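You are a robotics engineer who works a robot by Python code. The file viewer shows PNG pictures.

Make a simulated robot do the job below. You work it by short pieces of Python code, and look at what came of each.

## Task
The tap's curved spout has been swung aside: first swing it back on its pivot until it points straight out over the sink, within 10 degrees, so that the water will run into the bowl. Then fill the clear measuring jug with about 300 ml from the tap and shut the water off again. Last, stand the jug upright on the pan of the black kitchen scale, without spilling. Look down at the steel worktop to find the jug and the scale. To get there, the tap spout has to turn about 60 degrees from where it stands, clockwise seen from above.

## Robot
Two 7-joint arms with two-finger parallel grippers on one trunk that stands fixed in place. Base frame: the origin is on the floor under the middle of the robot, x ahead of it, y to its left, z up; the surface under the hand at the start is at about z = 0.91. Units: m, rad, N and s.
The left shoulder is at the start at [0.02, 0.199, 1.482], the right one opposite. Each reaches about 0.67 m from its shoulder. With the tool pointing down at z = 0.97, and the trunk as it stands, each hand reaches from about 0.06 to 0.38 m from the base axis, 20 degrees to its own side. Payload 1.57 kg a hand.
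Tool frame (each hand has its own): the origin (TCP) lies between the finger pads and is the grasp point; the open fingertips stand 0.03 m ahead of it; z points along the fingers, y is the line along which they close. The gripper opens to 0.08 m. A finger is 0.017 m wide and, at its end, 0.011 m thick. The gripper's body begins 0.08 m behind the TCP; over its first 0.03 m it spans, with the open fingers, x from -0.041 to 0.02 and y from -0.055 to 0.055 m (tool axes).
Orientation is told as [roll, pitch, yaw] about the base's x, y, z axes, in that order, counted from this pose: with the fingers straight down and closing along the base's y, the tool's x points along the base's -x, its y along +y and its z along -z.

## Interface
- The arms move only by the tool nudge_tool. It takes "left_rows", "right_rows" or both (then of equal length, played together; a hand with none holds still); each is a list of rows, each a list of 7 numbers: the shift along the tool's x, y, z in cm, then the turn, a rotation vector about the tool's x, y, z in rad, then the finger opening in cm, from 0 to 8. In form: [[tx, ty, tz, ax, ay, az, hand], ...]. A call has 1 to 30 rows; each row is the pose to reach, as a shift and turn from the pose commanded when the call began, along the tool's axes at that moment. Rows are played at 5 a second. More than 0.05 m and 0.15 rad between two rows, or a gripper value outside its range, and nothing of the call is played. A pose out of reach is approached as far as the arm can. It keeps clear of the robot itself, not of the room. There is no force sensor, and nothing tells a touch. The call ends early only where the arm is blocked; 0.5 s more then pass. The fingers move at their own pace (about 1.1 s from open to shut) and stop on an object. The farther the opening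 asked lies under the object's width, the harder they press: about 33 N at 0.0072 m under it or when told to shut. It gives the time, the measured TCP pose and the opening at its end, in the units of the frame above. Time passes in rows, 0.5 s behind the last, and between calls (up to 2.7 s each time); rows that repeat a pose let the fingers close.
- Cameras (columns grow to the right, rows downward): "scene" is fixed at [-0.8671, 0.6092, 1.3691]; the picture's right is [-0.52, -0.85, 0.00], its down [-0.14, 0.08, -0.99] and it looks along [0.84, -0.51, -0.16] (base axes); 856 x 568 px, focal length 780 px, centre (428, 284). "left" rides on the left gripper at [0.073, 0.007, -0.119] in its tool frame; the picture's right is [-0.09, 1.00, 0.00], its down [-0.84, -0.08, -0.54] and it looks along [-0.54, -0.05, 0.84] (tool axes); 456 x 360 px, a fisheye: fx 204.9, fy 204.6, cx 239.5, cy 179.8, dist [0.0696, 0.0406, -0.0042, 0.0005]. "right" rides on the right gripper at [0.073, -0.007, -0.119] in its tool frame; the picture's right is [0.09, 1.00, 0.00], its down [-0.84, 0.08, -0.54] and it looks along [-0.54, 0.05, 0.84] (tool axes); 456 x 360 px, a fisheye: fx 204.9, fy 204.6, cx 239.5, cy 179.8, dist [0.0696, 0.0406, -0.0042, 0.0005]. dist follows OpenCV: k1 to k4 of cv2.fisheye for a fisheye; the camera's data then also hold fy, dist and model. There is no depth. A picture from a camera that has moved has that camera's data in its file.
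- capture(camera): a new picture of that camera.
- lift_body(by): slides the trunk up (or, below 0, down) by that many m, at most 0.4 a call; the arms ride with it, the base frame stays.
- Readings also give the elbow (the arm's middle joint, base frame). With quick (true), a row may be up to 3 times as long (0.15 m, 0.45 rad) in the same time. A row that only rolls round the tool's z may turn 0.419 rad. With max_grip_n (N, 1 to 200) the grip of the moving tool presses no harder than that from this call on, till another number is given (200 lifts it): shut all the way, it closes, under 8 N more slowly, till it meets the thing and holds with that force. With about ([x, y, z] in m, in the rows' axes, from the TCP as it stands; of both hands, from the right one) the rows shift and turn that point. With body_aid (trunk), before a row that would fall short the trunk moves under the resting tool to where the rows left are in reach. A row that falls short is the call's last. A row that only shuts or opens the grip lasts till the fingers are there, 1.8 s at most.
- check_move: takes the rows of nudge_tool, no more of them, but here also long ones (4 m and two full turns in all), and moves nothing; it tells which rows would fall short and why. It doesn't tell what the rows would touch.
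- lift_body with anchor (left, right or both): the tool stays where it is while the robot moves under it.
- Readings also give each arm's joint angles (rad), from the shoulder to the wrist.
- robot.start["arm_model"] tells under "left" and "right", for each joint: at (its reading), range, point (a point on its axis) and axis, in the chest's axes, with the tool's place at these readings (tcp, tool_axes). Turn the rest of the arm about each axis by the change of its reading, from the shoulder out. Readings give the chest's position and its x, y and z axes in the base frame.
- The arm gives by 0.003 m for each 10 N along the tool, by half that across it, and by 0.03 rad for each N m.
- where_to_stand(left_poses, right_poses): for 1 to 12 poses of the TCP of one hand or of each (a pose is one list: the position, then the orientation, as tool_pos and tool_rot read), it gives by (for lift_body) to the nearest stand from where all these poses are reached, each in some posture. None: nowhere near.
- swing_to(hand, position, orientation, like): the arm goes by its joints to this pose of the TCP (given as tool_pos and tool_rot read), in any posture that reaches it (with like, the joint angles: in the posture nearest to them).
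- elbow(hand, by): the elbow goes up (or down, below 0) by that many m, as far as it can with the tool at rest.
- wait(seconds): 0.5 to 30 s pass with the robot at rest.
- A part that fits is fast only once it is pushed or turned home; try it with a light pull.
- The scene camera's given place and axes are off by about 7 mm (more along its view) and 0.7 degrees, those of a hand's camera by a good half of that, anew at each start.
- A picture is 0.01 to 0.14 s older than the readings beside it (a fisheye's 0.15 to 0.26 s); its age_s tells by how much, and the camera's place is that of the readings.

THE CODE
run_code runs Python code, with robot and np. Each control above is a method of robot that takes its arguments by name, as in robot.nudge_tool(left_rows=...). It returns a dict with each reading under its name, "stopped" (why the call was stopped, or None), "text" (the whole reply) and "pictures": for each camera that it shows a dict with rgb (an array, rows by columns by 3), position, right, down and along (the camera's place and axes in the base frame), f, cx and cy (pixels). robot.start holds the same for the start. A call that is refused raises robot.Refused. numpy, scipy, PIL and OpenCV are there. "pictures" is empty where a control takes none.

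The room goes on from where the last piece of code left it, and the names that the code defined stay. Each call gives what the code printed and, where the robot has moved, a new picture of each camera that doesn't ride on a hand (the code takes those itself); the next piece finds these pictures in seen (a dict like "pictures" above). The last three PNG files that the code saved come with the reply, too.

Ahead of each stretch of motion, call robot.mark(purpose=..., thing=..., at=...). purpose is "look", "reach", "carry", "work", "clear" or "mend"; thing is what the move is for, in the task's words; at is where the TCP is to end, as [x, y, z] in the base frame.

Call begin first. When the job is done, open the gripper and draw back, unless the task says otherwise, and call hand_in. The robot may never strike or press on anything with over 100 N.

Request:
begin()

```text
The code runs in /workdir/runs/start0.
time_s: 0.0
left_tool_pos: [0.3103, 0.3724, 1.2938]
left_tool_rot: [0.001, 0.002, 0.0]
left_width: 0.08
left_joint angles: [0.773, 1.196, -0.459, 1.731, 1.346, -1.948, 0.34]
left_elbow: [0.1043, 0.4201, 1.4282]
right_tool_pos: [0.2951, 0.0248, 1.3515]
right_tool_rot: [-0.002, -0.001, 0.0]
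right_width: 0.0798
right_joint angles: [1.63, 0.052, -1.309, 1.567, -1.511, 1.834, -1.611]
right_elbow: [0.2571, -0.188, 1.5045]
trunk travel left (down, up): [-0.857, 0.383]
chest position: [-0.0011, -0.0002, 1.4824]
chest axes: [[1.0, 0.0, 0.0], [0.0, 1.0, 0.0], [0.0, 0.0, 1.0]]
at 0 s; pictures: scene
```

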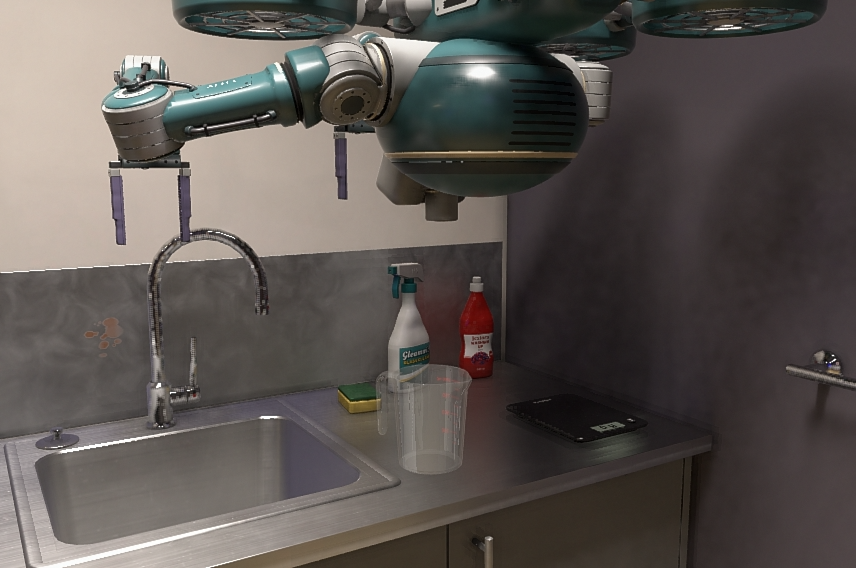

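```python
from PIL import Image
import cv2, json
print({k:(v if k!='pictures' else list(v)) for k,v in robot.start.items()})
P={}
for c in ['scene','left','right']:
    r=robot.capture(camera=c)
    P[c]=r['pictures'][c]
    print(c,{k:v for k,v in P[c].items() if k!='rgb'})
def save(p,name,s=2,crop=None):
    im=Image.fromarray(p['rgb'] if isinstance(p,dict) else p)
    if crop: im=im.crop(crop)
    im=im.resize((int(im.width*s),int(im.height*s)),Image.LANCZOS)
    im.save(name)
save(P['scene'],'s.png',2);save(P['left'],'l.png',2.5);save(P['right'],'r.png',2.5)
```

```text
{'stopped': None, 'text': 'time_s: 0.0\nleft_tool_pos: [0.3103, 0.3724, 1.2938]\nleft_tool_rot: [0.001, 0.002, 0.0]\nleft_width: 0.08\nleft_joint angles: [0.773, 1.196, -0.459, 1.731, 1.346, -1.948, 0.34]\nleft_elbow: [0.1043, 0.4201, 1.4282]\nright_tool_pos: [0.2951, 0.0248, 1.3515]\nright_tool_rot: [-0.002, -0.001, 0.0]\nright_width: 0.0798\nright_joint angles: [1.63, 0.052, -1.309, 1.567, -1.511, 1.834, -1.611]\nright_elbow: [0.2571, -0.188, 1.5045]\ntrunk travel left (down, up): [-0.857, 0.383]\nchest position: [-0.0011, -0.0002, 1.4824]\nchest axes: [[1.0, 0.0, 0.0], [0.0, 1.0, 0.0], [0.0, 0.0, 1.0]]', 'time_s': 0.0, 'left_tool_pos': [0.3103, 0.3724, 1.2938], 'left_tool_rot': [0.001, 0.002, 0.0], 'left_width': 0.08, 'left_joint angles': [0.773, 1.196, -0.459, 1.731, 1.346, -1.948, 0.34], 'left_elbow': [0.1043, 0.4201, 1.4282], 'right_tool_pos': [0.2951, 0.0248, 1.3515], 'right_tool_rot': [-0.002, -0.001, 0.0], 'right_width': 0.0798, 'right_joint angles': [1.63, 0.052, -1.309, 1.567, -1.511, 1.834, -1.611], 'right_elbow': [0.2571, -0.188, 1.5045], 'trunk travel left (down, up)': [-0.857, 0.383], 'chest position': [-0.0011, -0.0002, 1.4824], 'chest axes': [[1.0, 0.0, 0.0], [0.0, 1.0, 0.0], [0.0, 0.0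, 1.0]], 'pictures': ['scene', 'right', 'left'], 'arm_model': {'left': {'at': [0.77283, 1.19538, -0.45937, 1.73206, 1.34617, -1.94761, 0.33999], 'range': [[-1.15192, 2.96706], [-0.40143, 2.56563], [-2.56563, 2.56563], [0.03491, 2.51327], [-2.86234, 2.86234], [-2.00713, 2.00713], [-3.00197, 3.00197]], 'point': [[0.02, 0.1378, 0.0], [0.02, 0.1989, 0.0], [0.0384, 0.2657, -0.0188], [0.1056, 0.4172, -0.0541], [0.1781, 0.4187, -0.0335], [0.3097, 0.3722, 0.0218], [0.3097, 0.3722, -0.0332]], 'axis': [[0.0, -1.0, 0.0], [0.716, 0.0, 0.6981], [-0.256, -0.9303, 0.2626], [0.2647, -0.3287, -0.9066], [-0.8765, 0.3099, -0.3683], [-0.3329, -0.943, -0.001], [-0.0007, -0.0008, 1.0]], 'slides': [False, False, False, False, False, False, False], 'tcp': [0.3098, 0.3723, -0.1882], 'tool_axes': [[-1.0, -0.0006, -0.0007], [-0.0006, 1.0, 0.0008], [0.0007, 0.0008, -1.0]]}, 'right': {'at': [1.62961, 0.05323, -1.30935, 1.56783, -1.51093, 1.83504, -1.61129], 'range': [[-1.15192, 2.96706], [-0.40143, 2.56563], [-2.56563, 2.56563], [0.03491, 2.51327], [-2.86234, 2.86234], [-2.00713, 2.00713], [-3.00197, 3.00197]], 'point': [[0.02, -0.1378, 0.0], [0.02, -0.1989, 0.0], [0.0915, -0.2028, 0.0042], [0.2594, -0.1864, 0.0209], [0.2883, -0.1197, 0.0408], [0.2941, 0.0251, 0.08], [0.2941, 0.0251, 0.025]], 'axis': [[0.0, -1.0, 0.0], [0.0587, 0.0, -0.9983], [0.9969, -0.0532, 0.0586], [-0.0704, -0.2581, 0.9636], [0.039, 0.9645, 0.2612], [-0.9992, 0.0404, -0.0001], [0.0001, -0.0001, -1.0]], 'slides': [False, False, False, False, False, False, False], 'tcp': [0.2941, 0.0251, -0.13], 'tool_axes': [[-1.0, -0.0001, -0.0001], [-0.0001, 1.0, -0.0001], [0.0001, -0.0001, -1.0]]}}}
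scene {'position': array([-0.8671,  0.6092,  1.3691]), 'right': array([-0.5212, -0.8534,  0.    ]), 'down': array([-0.1369,  0.0836, -0.987 ]), 'along': array([ 0.8424, -0.5144, -0.1605]), 'f': 780.3, 'cx': 428.0, 'cy': 284.0, 'age_s': 0.107}
left {'position': array([0.2362, 0.3793, 1.4134]), 'right': array([0.0906, 0.9959, 0.    ]), 'down': array([ 0.8352, -0.076 ,  0.5448]), 'along': array([ 0.5424, -0.0492, -0.8386]), 'f': 204.9, 'cx': 239.5, 'cy': 179.8, 'fy': 204.6, 'dist': array([ 0.0696,  0.0406, -0.0042,  0.0005]), 'model': 'fisheye', 'age_s': 0.165}
right {'position': array([0.2215, 0.0172, 1.471 ]), 'right': array([-9.360e-02,  9.956e-01,  5.000e-04]), 'down': array([0.8371, 0.0784, 0.5414]), 'along': array([ 0.539 ,  0.0511, -0.8408]), 'f': 204.9, 'cx': 239.5, 'cy': 179.8, 'fy': 204.6, 'dist': array([ 0.0696,  0.0406, -0.0042,  0.0005]), 'model': 'fisheye', 'age_s': 0.248}
at 0 s; pictures: s.png, l.png, r.png
```

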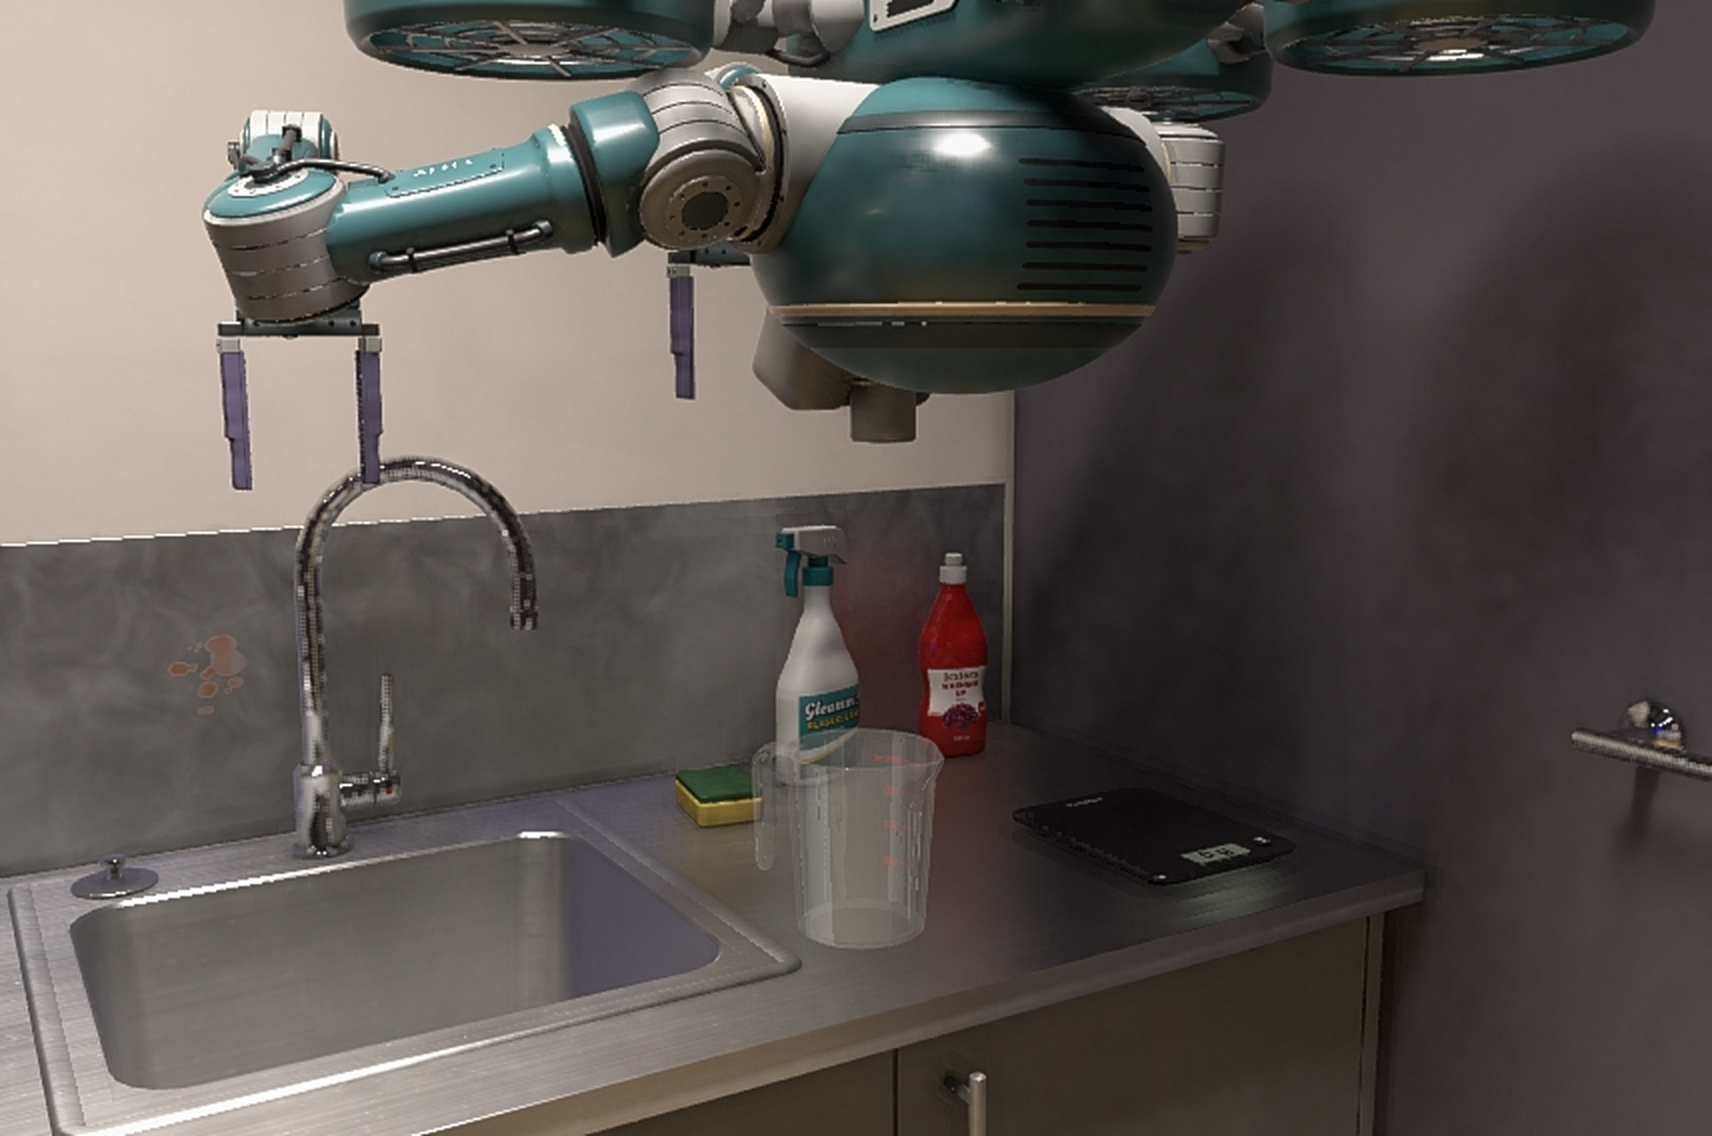

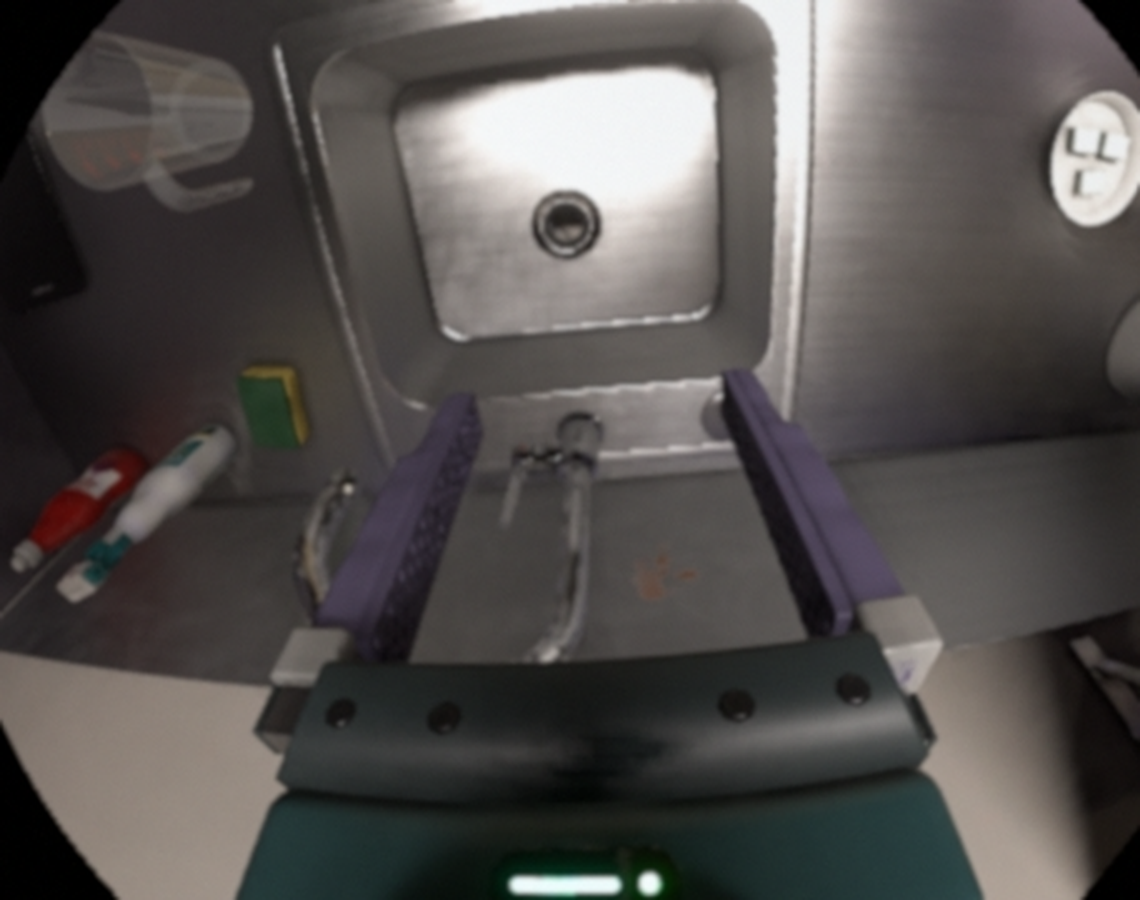

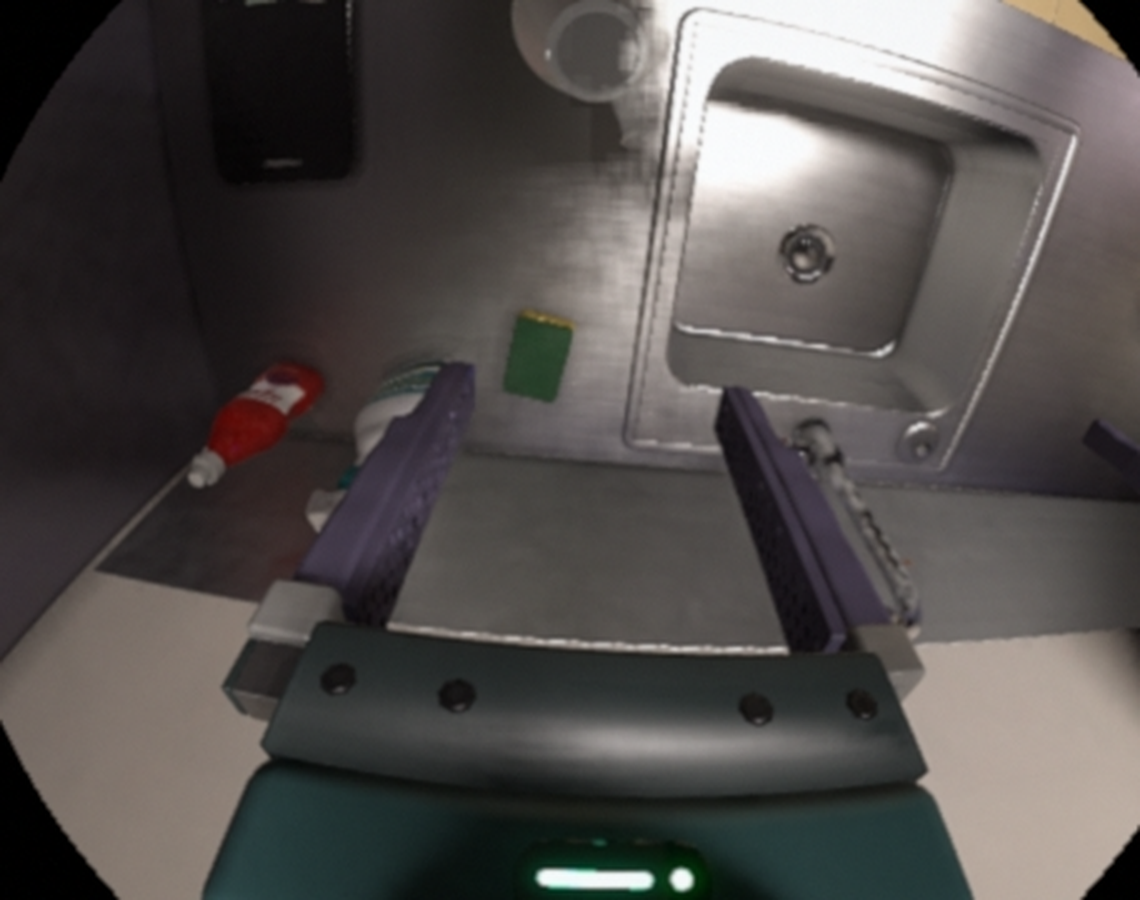

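```python
from PIL import ImageDraw
from scipy.spatial.transform import Rotation as Rot
from scipy.optimize import least_squares
np.set_printoptions(precision=4,suppress=True)
def ray(p,u,v):
    if p.get('model')=='fisheye':
        K=np.array([[p['f'],0,p['cx']],[0,p['fy'],p['cy']],[0,0,1]])
        x=(u-p['cx'])/p['f']; y=(v-p['cy'])/p['fy']; td=np.hypot(x,y); th=td; k=p['dist']
        for i in range(30):
            f=th*(1+k[0]*th**2+k[1]*th**4+k[2]*th**6+k[3]*th**8)-td
            df=1+3*k[0]*th**2+5*k[1]*th**4+7*k[2]*th**6+9*k[3]*th**8
            th-=f/df
        s=np.sin(th)/max(td,1e-9)
        d=np.array([x*s,y*s,np.cos(th)])
    else:
        d=np.array([(u-p['cx'])/p['f'],(v-p['cy'])/p['f'],1.])
    d=d[0]*np.array(p['right'])+d[1]*np.array(p['down'])+d[2]*np.array(p['along'])
    return np.array(p['position']),d/np.linalg.norm(d)
def proj(p,X):
    X=np.atleast_2d(X)-np.array(p['position'])
    c=np.stack([X@p['right'],X@p['down'],X@p['along']],1)
    if p.get('model')=='fisheye':
        r=np.hypot(c[:,0],c[:,1]); th=np.arctan2(r,c[:,2]); k=p['dist']
        td=th*(1+k[0]*th**2+k[1]*th**4+k[2]*th**6+k[3]*th**8)
        return np.stack([p['cx']+p['f']*td*c[:,0]/np.maximum(r,1e-9),p['cy']+p['fy']*td*c[:,1]/np.maximum(r,1e-9)],1)
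    return np.stack([p['cx']+p['f']*c[:,0]/c[:,2],p['cy']+p['f']*c[:,1]/c[:,2]],1)
def onz(p,u,v,z):
    o,d=ray(p,u,v); return o+d*(z-o[2])/d[2]
def tri(obs):
    A=np.zeros((3,3));b=np.zeros(3)
    for p,u,v in obs:
        o,d=ray(p,u,v);M=np.eye(3)-np.outer(d,d);A+=M;b+=M@o
    X=np.linalg.solve(A,b)
    return X,[ (proj(p,X)[0]-[u,v]).round(1) for p,u,v in obs]
def zoom(p,name,box,s=6,gain=1.,pts=None,grid=10,gamma=1.):
    a=p['rgb'] if isinstance(p,dict) else p
    a=(255*np.clip(a/255.*gain,0,1)**gamma).astype(np.uint8)
    im=Image.fromarray(a).crop(box); im=im.resize((im.width*s,im.height*s),Image.BICUBIC)
    d=ImageDraw.Draw(im)
    if grid:
        for u in range((box[0]//grid+1)*grid,box[2],grid):
            x=(u-box[0]+.5)*s; d.line([x,0,x,8],fill=(255,255,0)); d.text((x-8,10),str(u),fill=(255,255,0))
        for v in range((box[1]//grid+1)*grid,box[3],grid):
            y=(v-box[1]+.5)*s; d.line([0,y,8,y],fill=(255,255,0)); d.text((10,y-5),str(v),fill=(255,255,0))
    if pts is not None:
        for u,v in pts:
            x=(u-box[0]+.5)*s;y=(v-box[1]+.5)*s; d.ellipse([x-1.5,y-1.5,x+1.5,y+1.5],fill=(0,255,0))
    im.save(name)
P0=dict(P)
zoom(P['scene'],'a.png',(120,215,300,445),5,1.3)
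zoom(P['scene'],'b.png',(355,345,495,490),8,1.6)
zoom(P['left'],'c.png',(100,140,280,280),7,1.3)
```

```text
at 0 s; pictures: a.png, b.png, c.png
```

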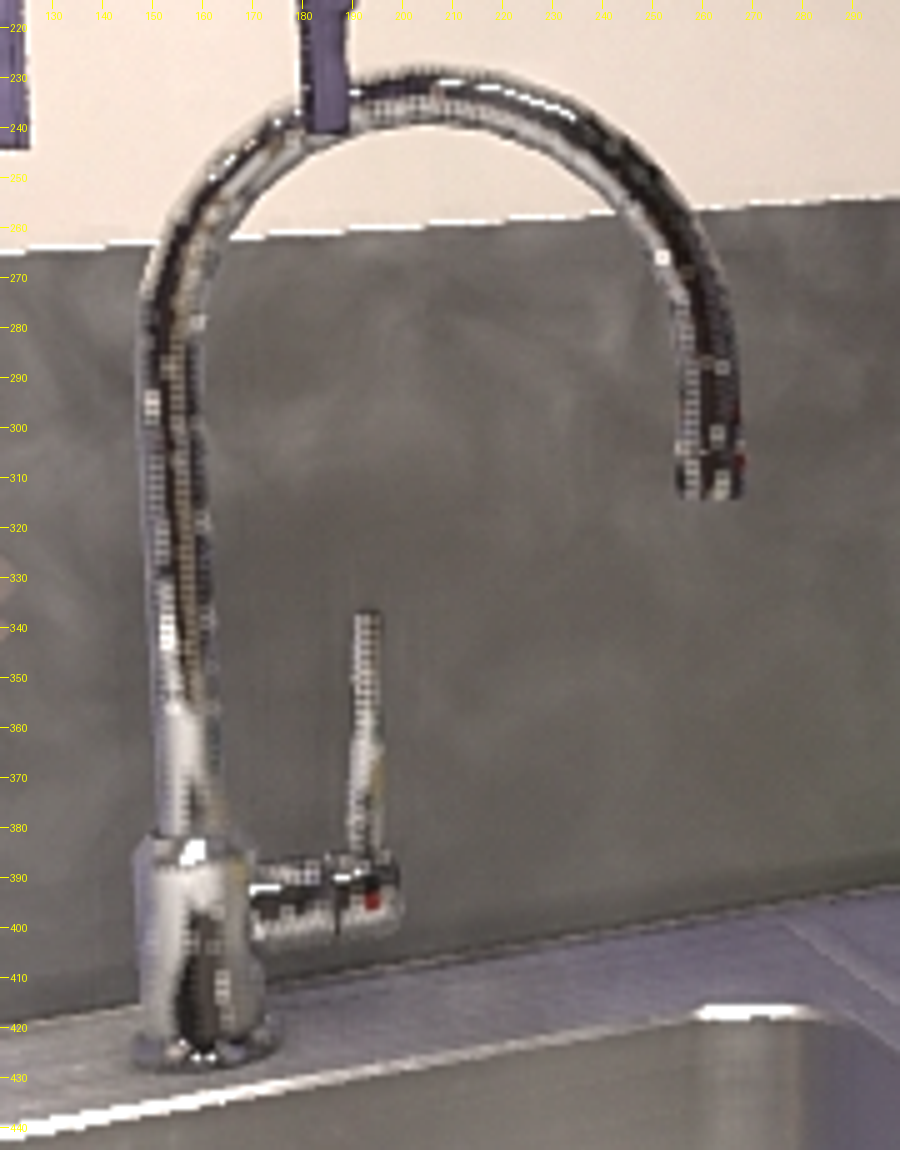

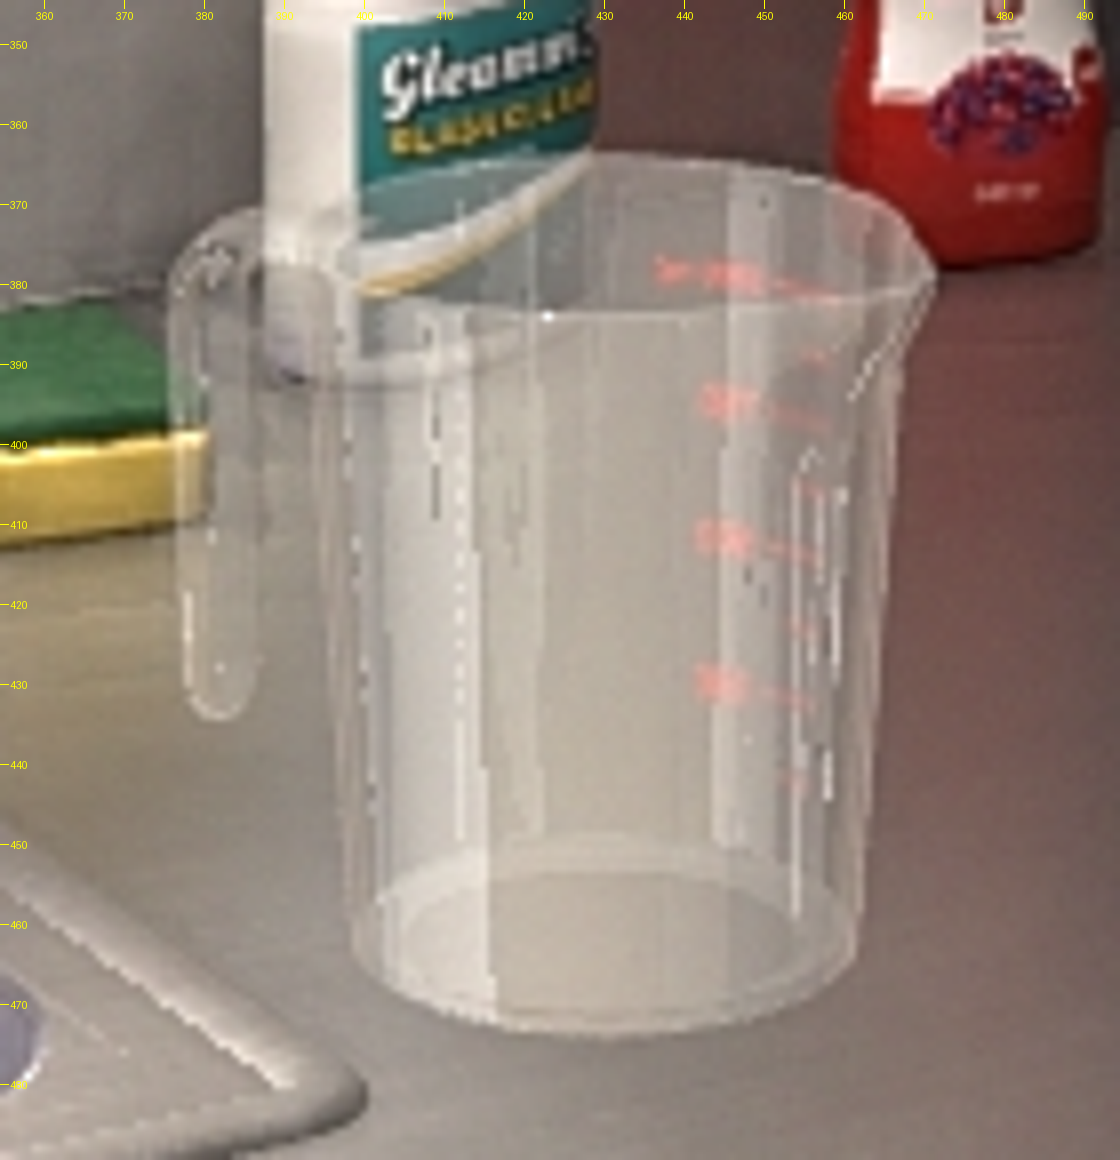

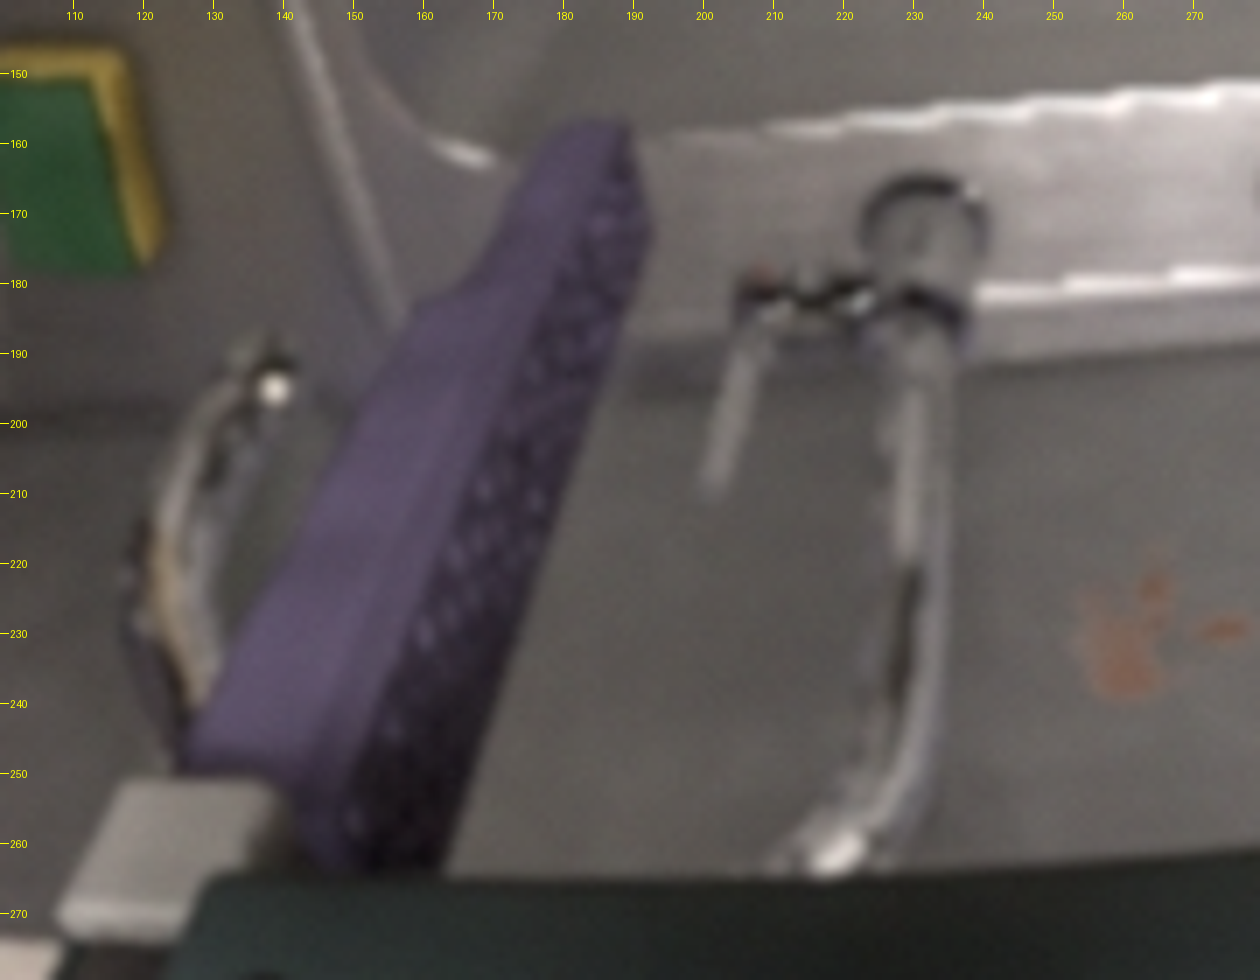

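```python
zoom(P['left'],'a.png',(0,0,150,130),8,1.8)
zoom(P['right'],'b.png',(60,0,300,100),6,1.8)
zoom(P['right'],'c.png',(230,110,410,280),6,1.5)
S,L,R=P['scene'],P['left'],P['right']
print('tap base',tri([(S,160.5,423.5),(L,231.3,172.5)]))
print('lever tip',tri([(S,193,337),(L,201,209)]))
print('lever hub red',tri([(S,194,394.5),(L,208,179)]))
print('nozzle',tri([(S,261.5,313.5),(L,137,192)]))
print('jug base',onz(S,430,461,0.91))
```

```text
tap base (array([0.5439, 0.3217, 0.8926]), [array([-3.1,  0.3]), array([-1.8, -0.2])])
lever tip (array([0.5509, 0.253 , 1.0428]), [array([-2.4,  0.5]), array([-1.7, -0. ])])
lever hub red (array([0.5311, 0.2611, 0.9402]), [array([-2.3,  0.5]), array([-1.4, -0.1])])
nozzle (array([0.4528, 0.1492, 1.0948]), [array([ 1. , -0.6]), array([ 1. , -0.2])])
jug base [0.1004 0.0149 0.91  ]
at 0 s; pictures: a.png, b.png, c.png
```

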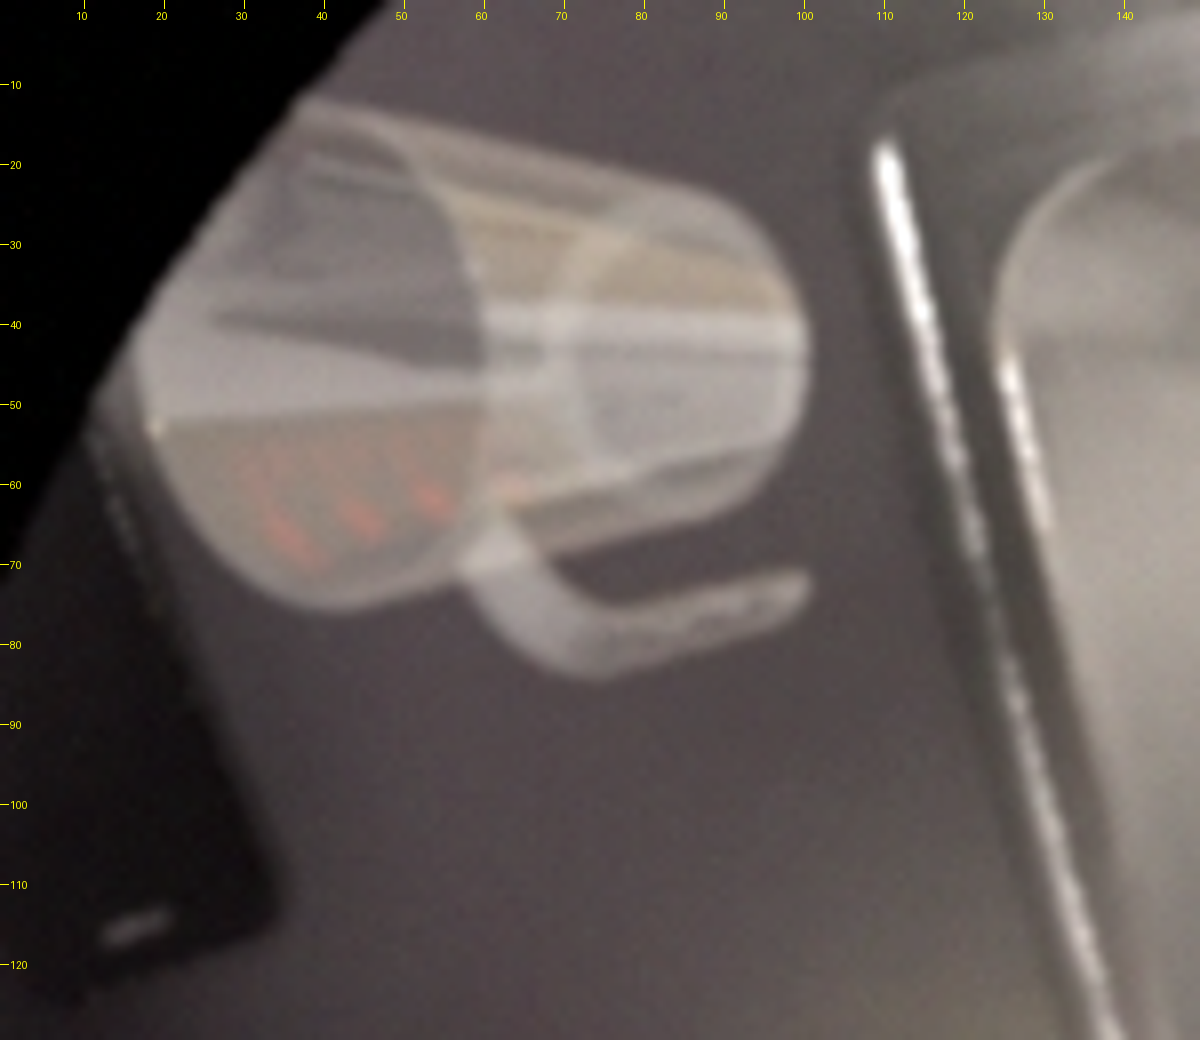

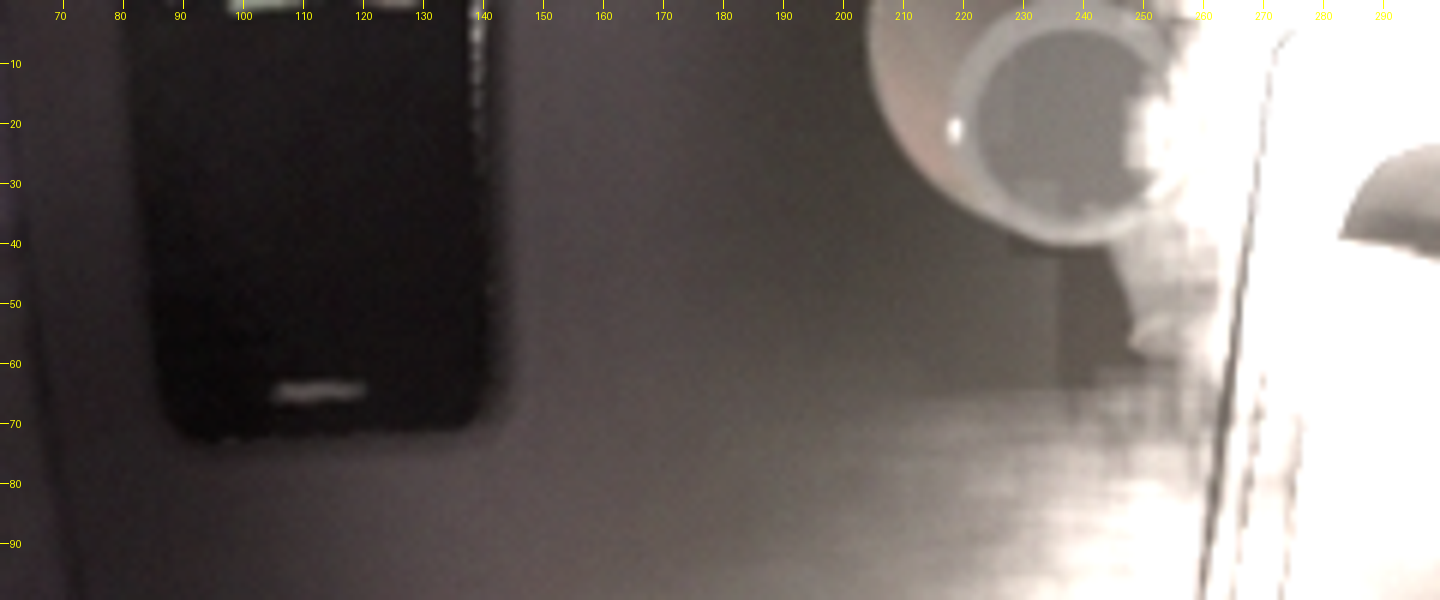

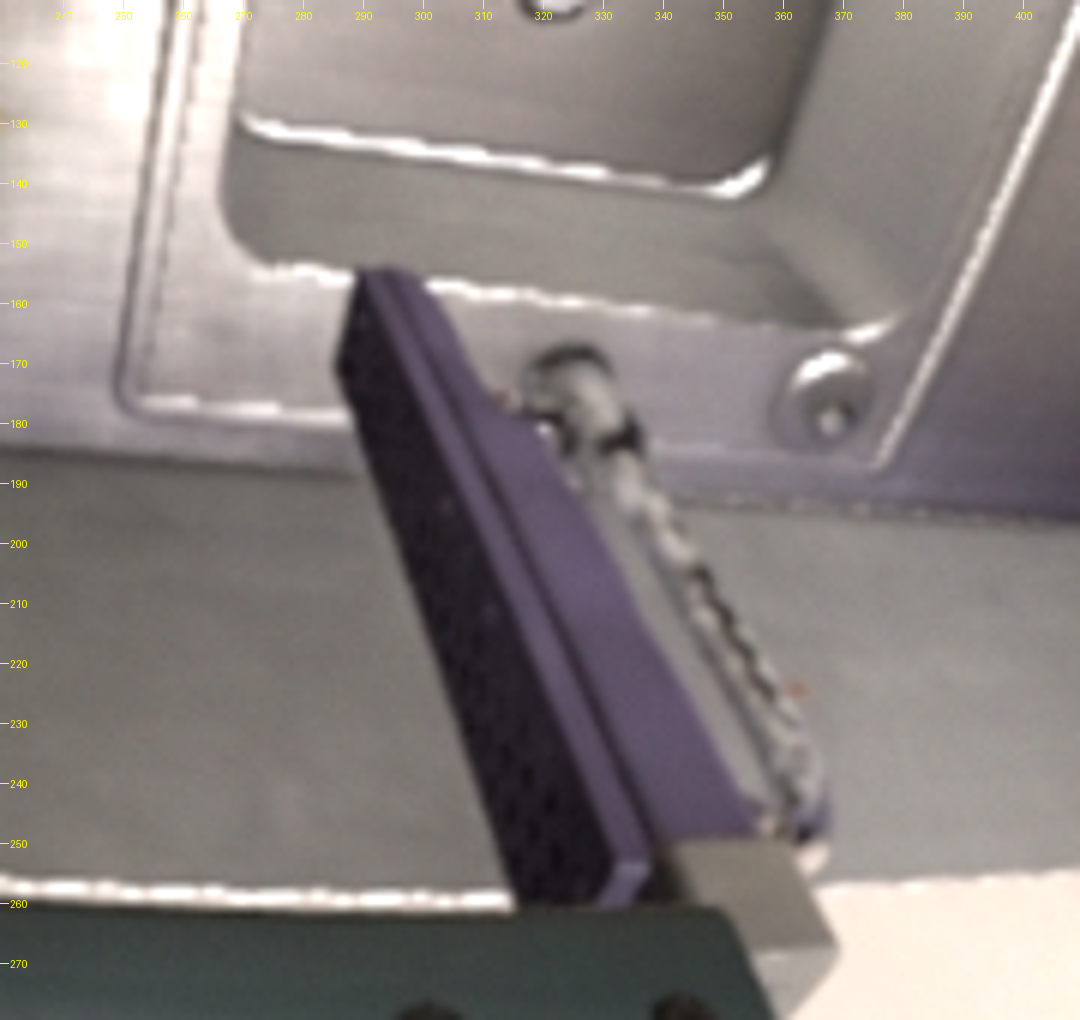

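```python
zoom(S,'a.png',(0,370,420,568),4,1.3,grid=20)
zoom(S,'b.png',(330,250,730,470),4,1.8,grid=20)
zoom(S,'c.png',(90,110,370,260),6,1.2,grid=10)
```

```text
at 0 s; pictures: a.png, b.png, c.png
```

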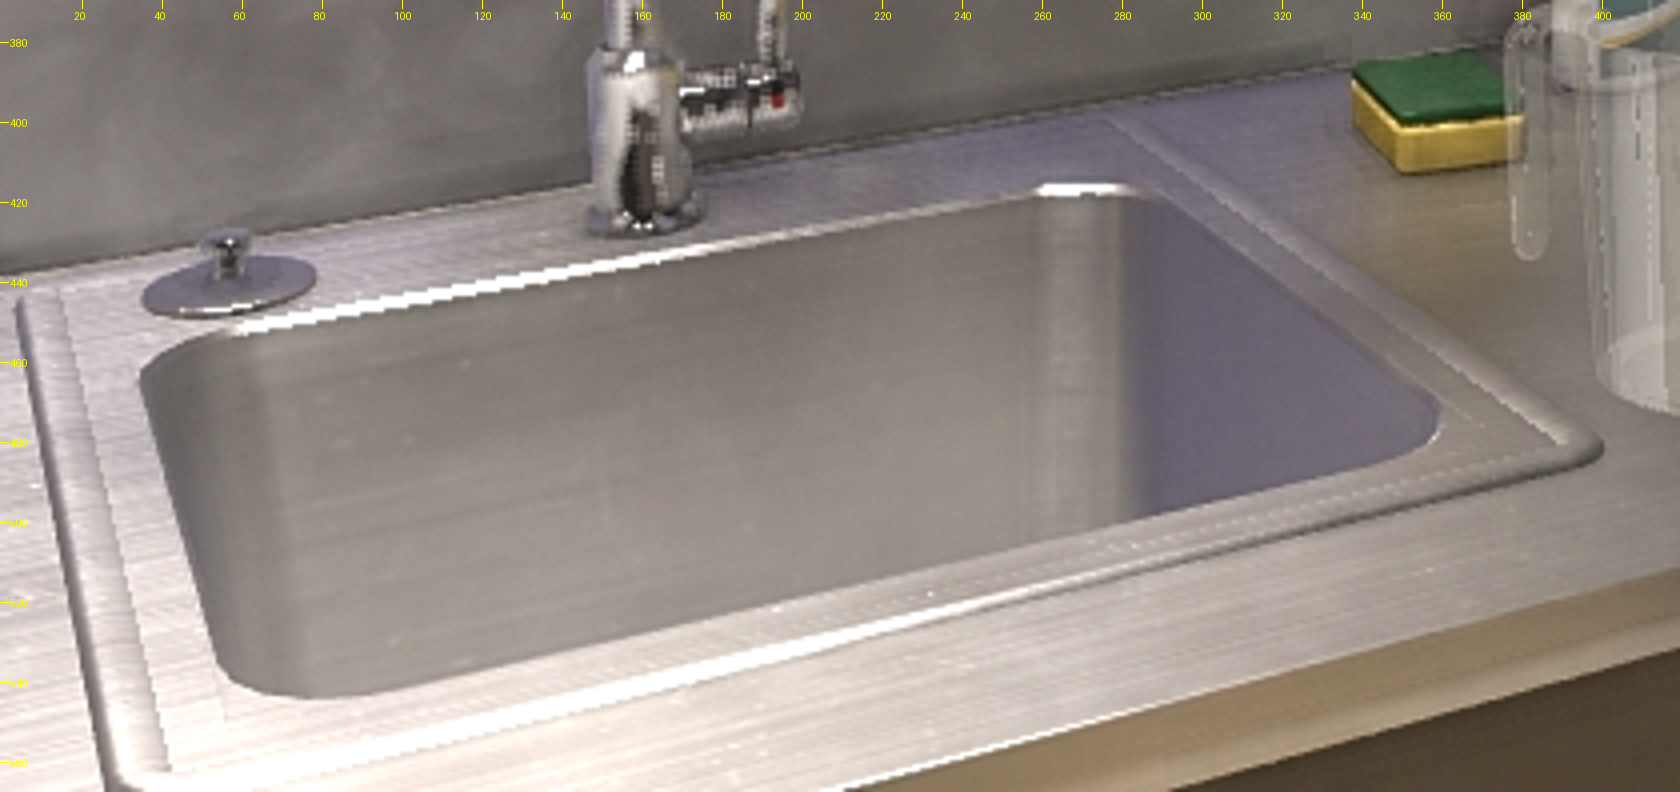

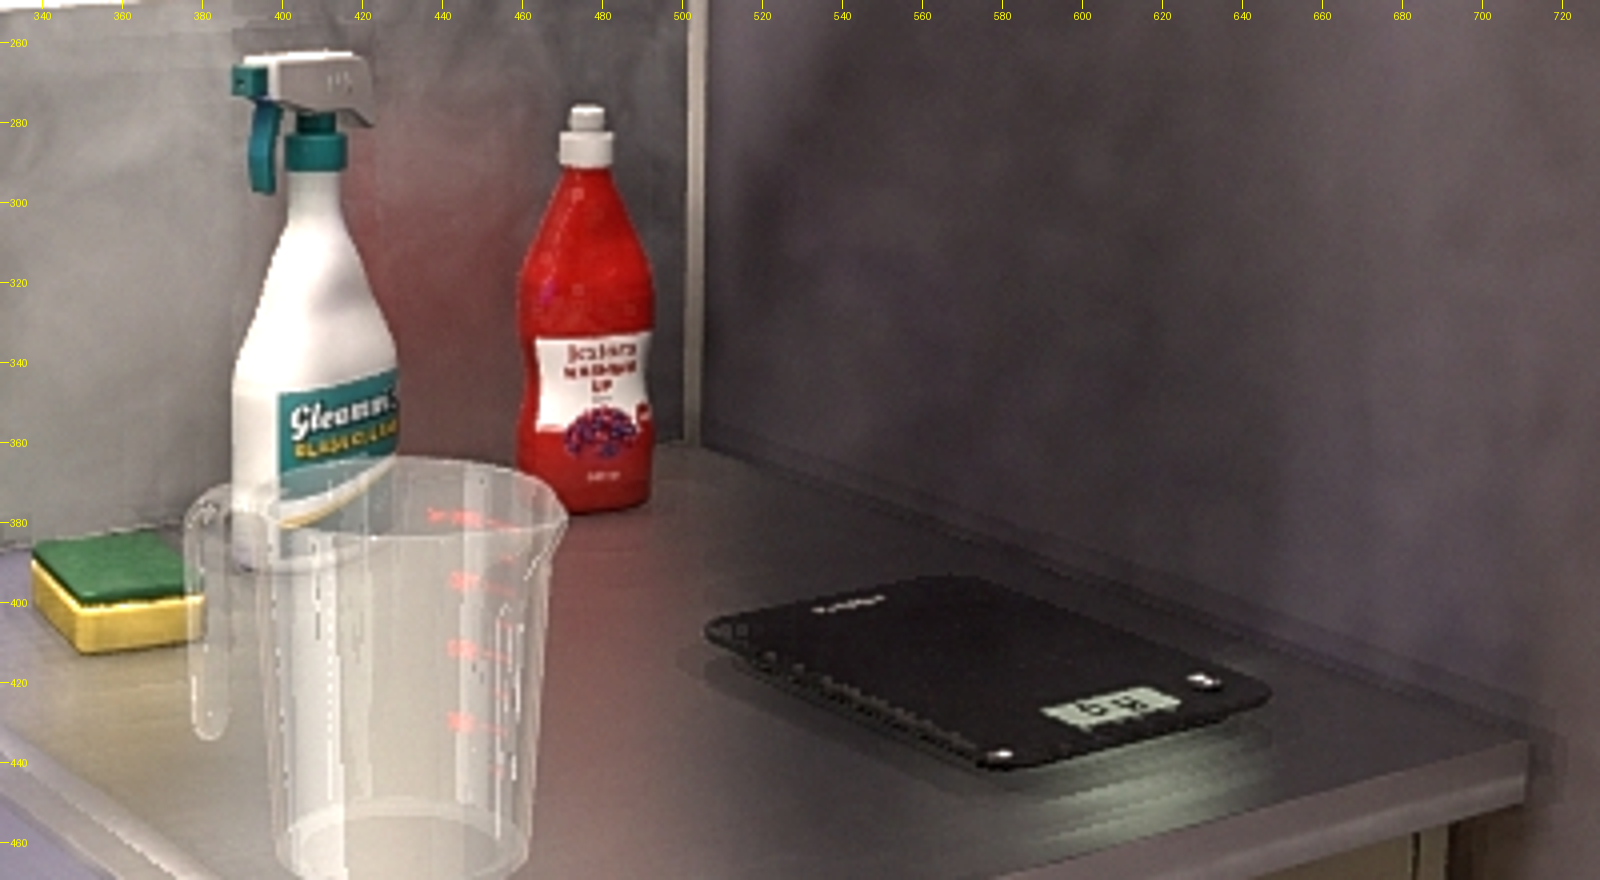

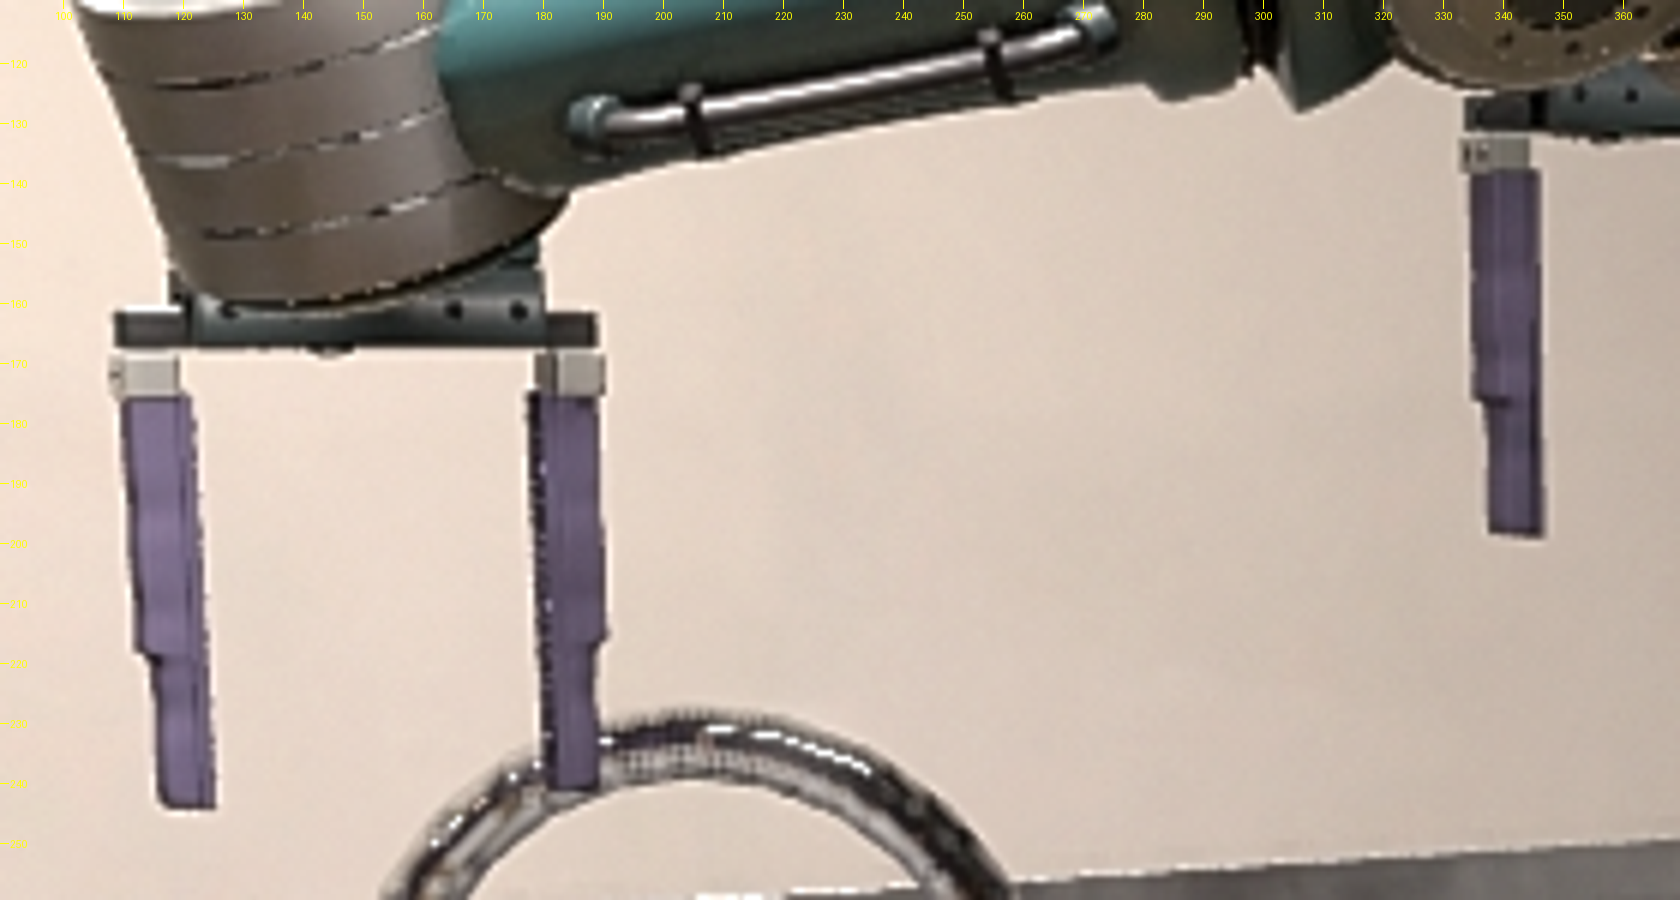

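```python
zoom(L,'a.png',(0,0,360,260),4,1.3,grid=20)
zoom(R,'b.png',(60,0,456,240),4,1.1,grid=20)
```

```text
at 0 s; pictures: a.png, b.png
```

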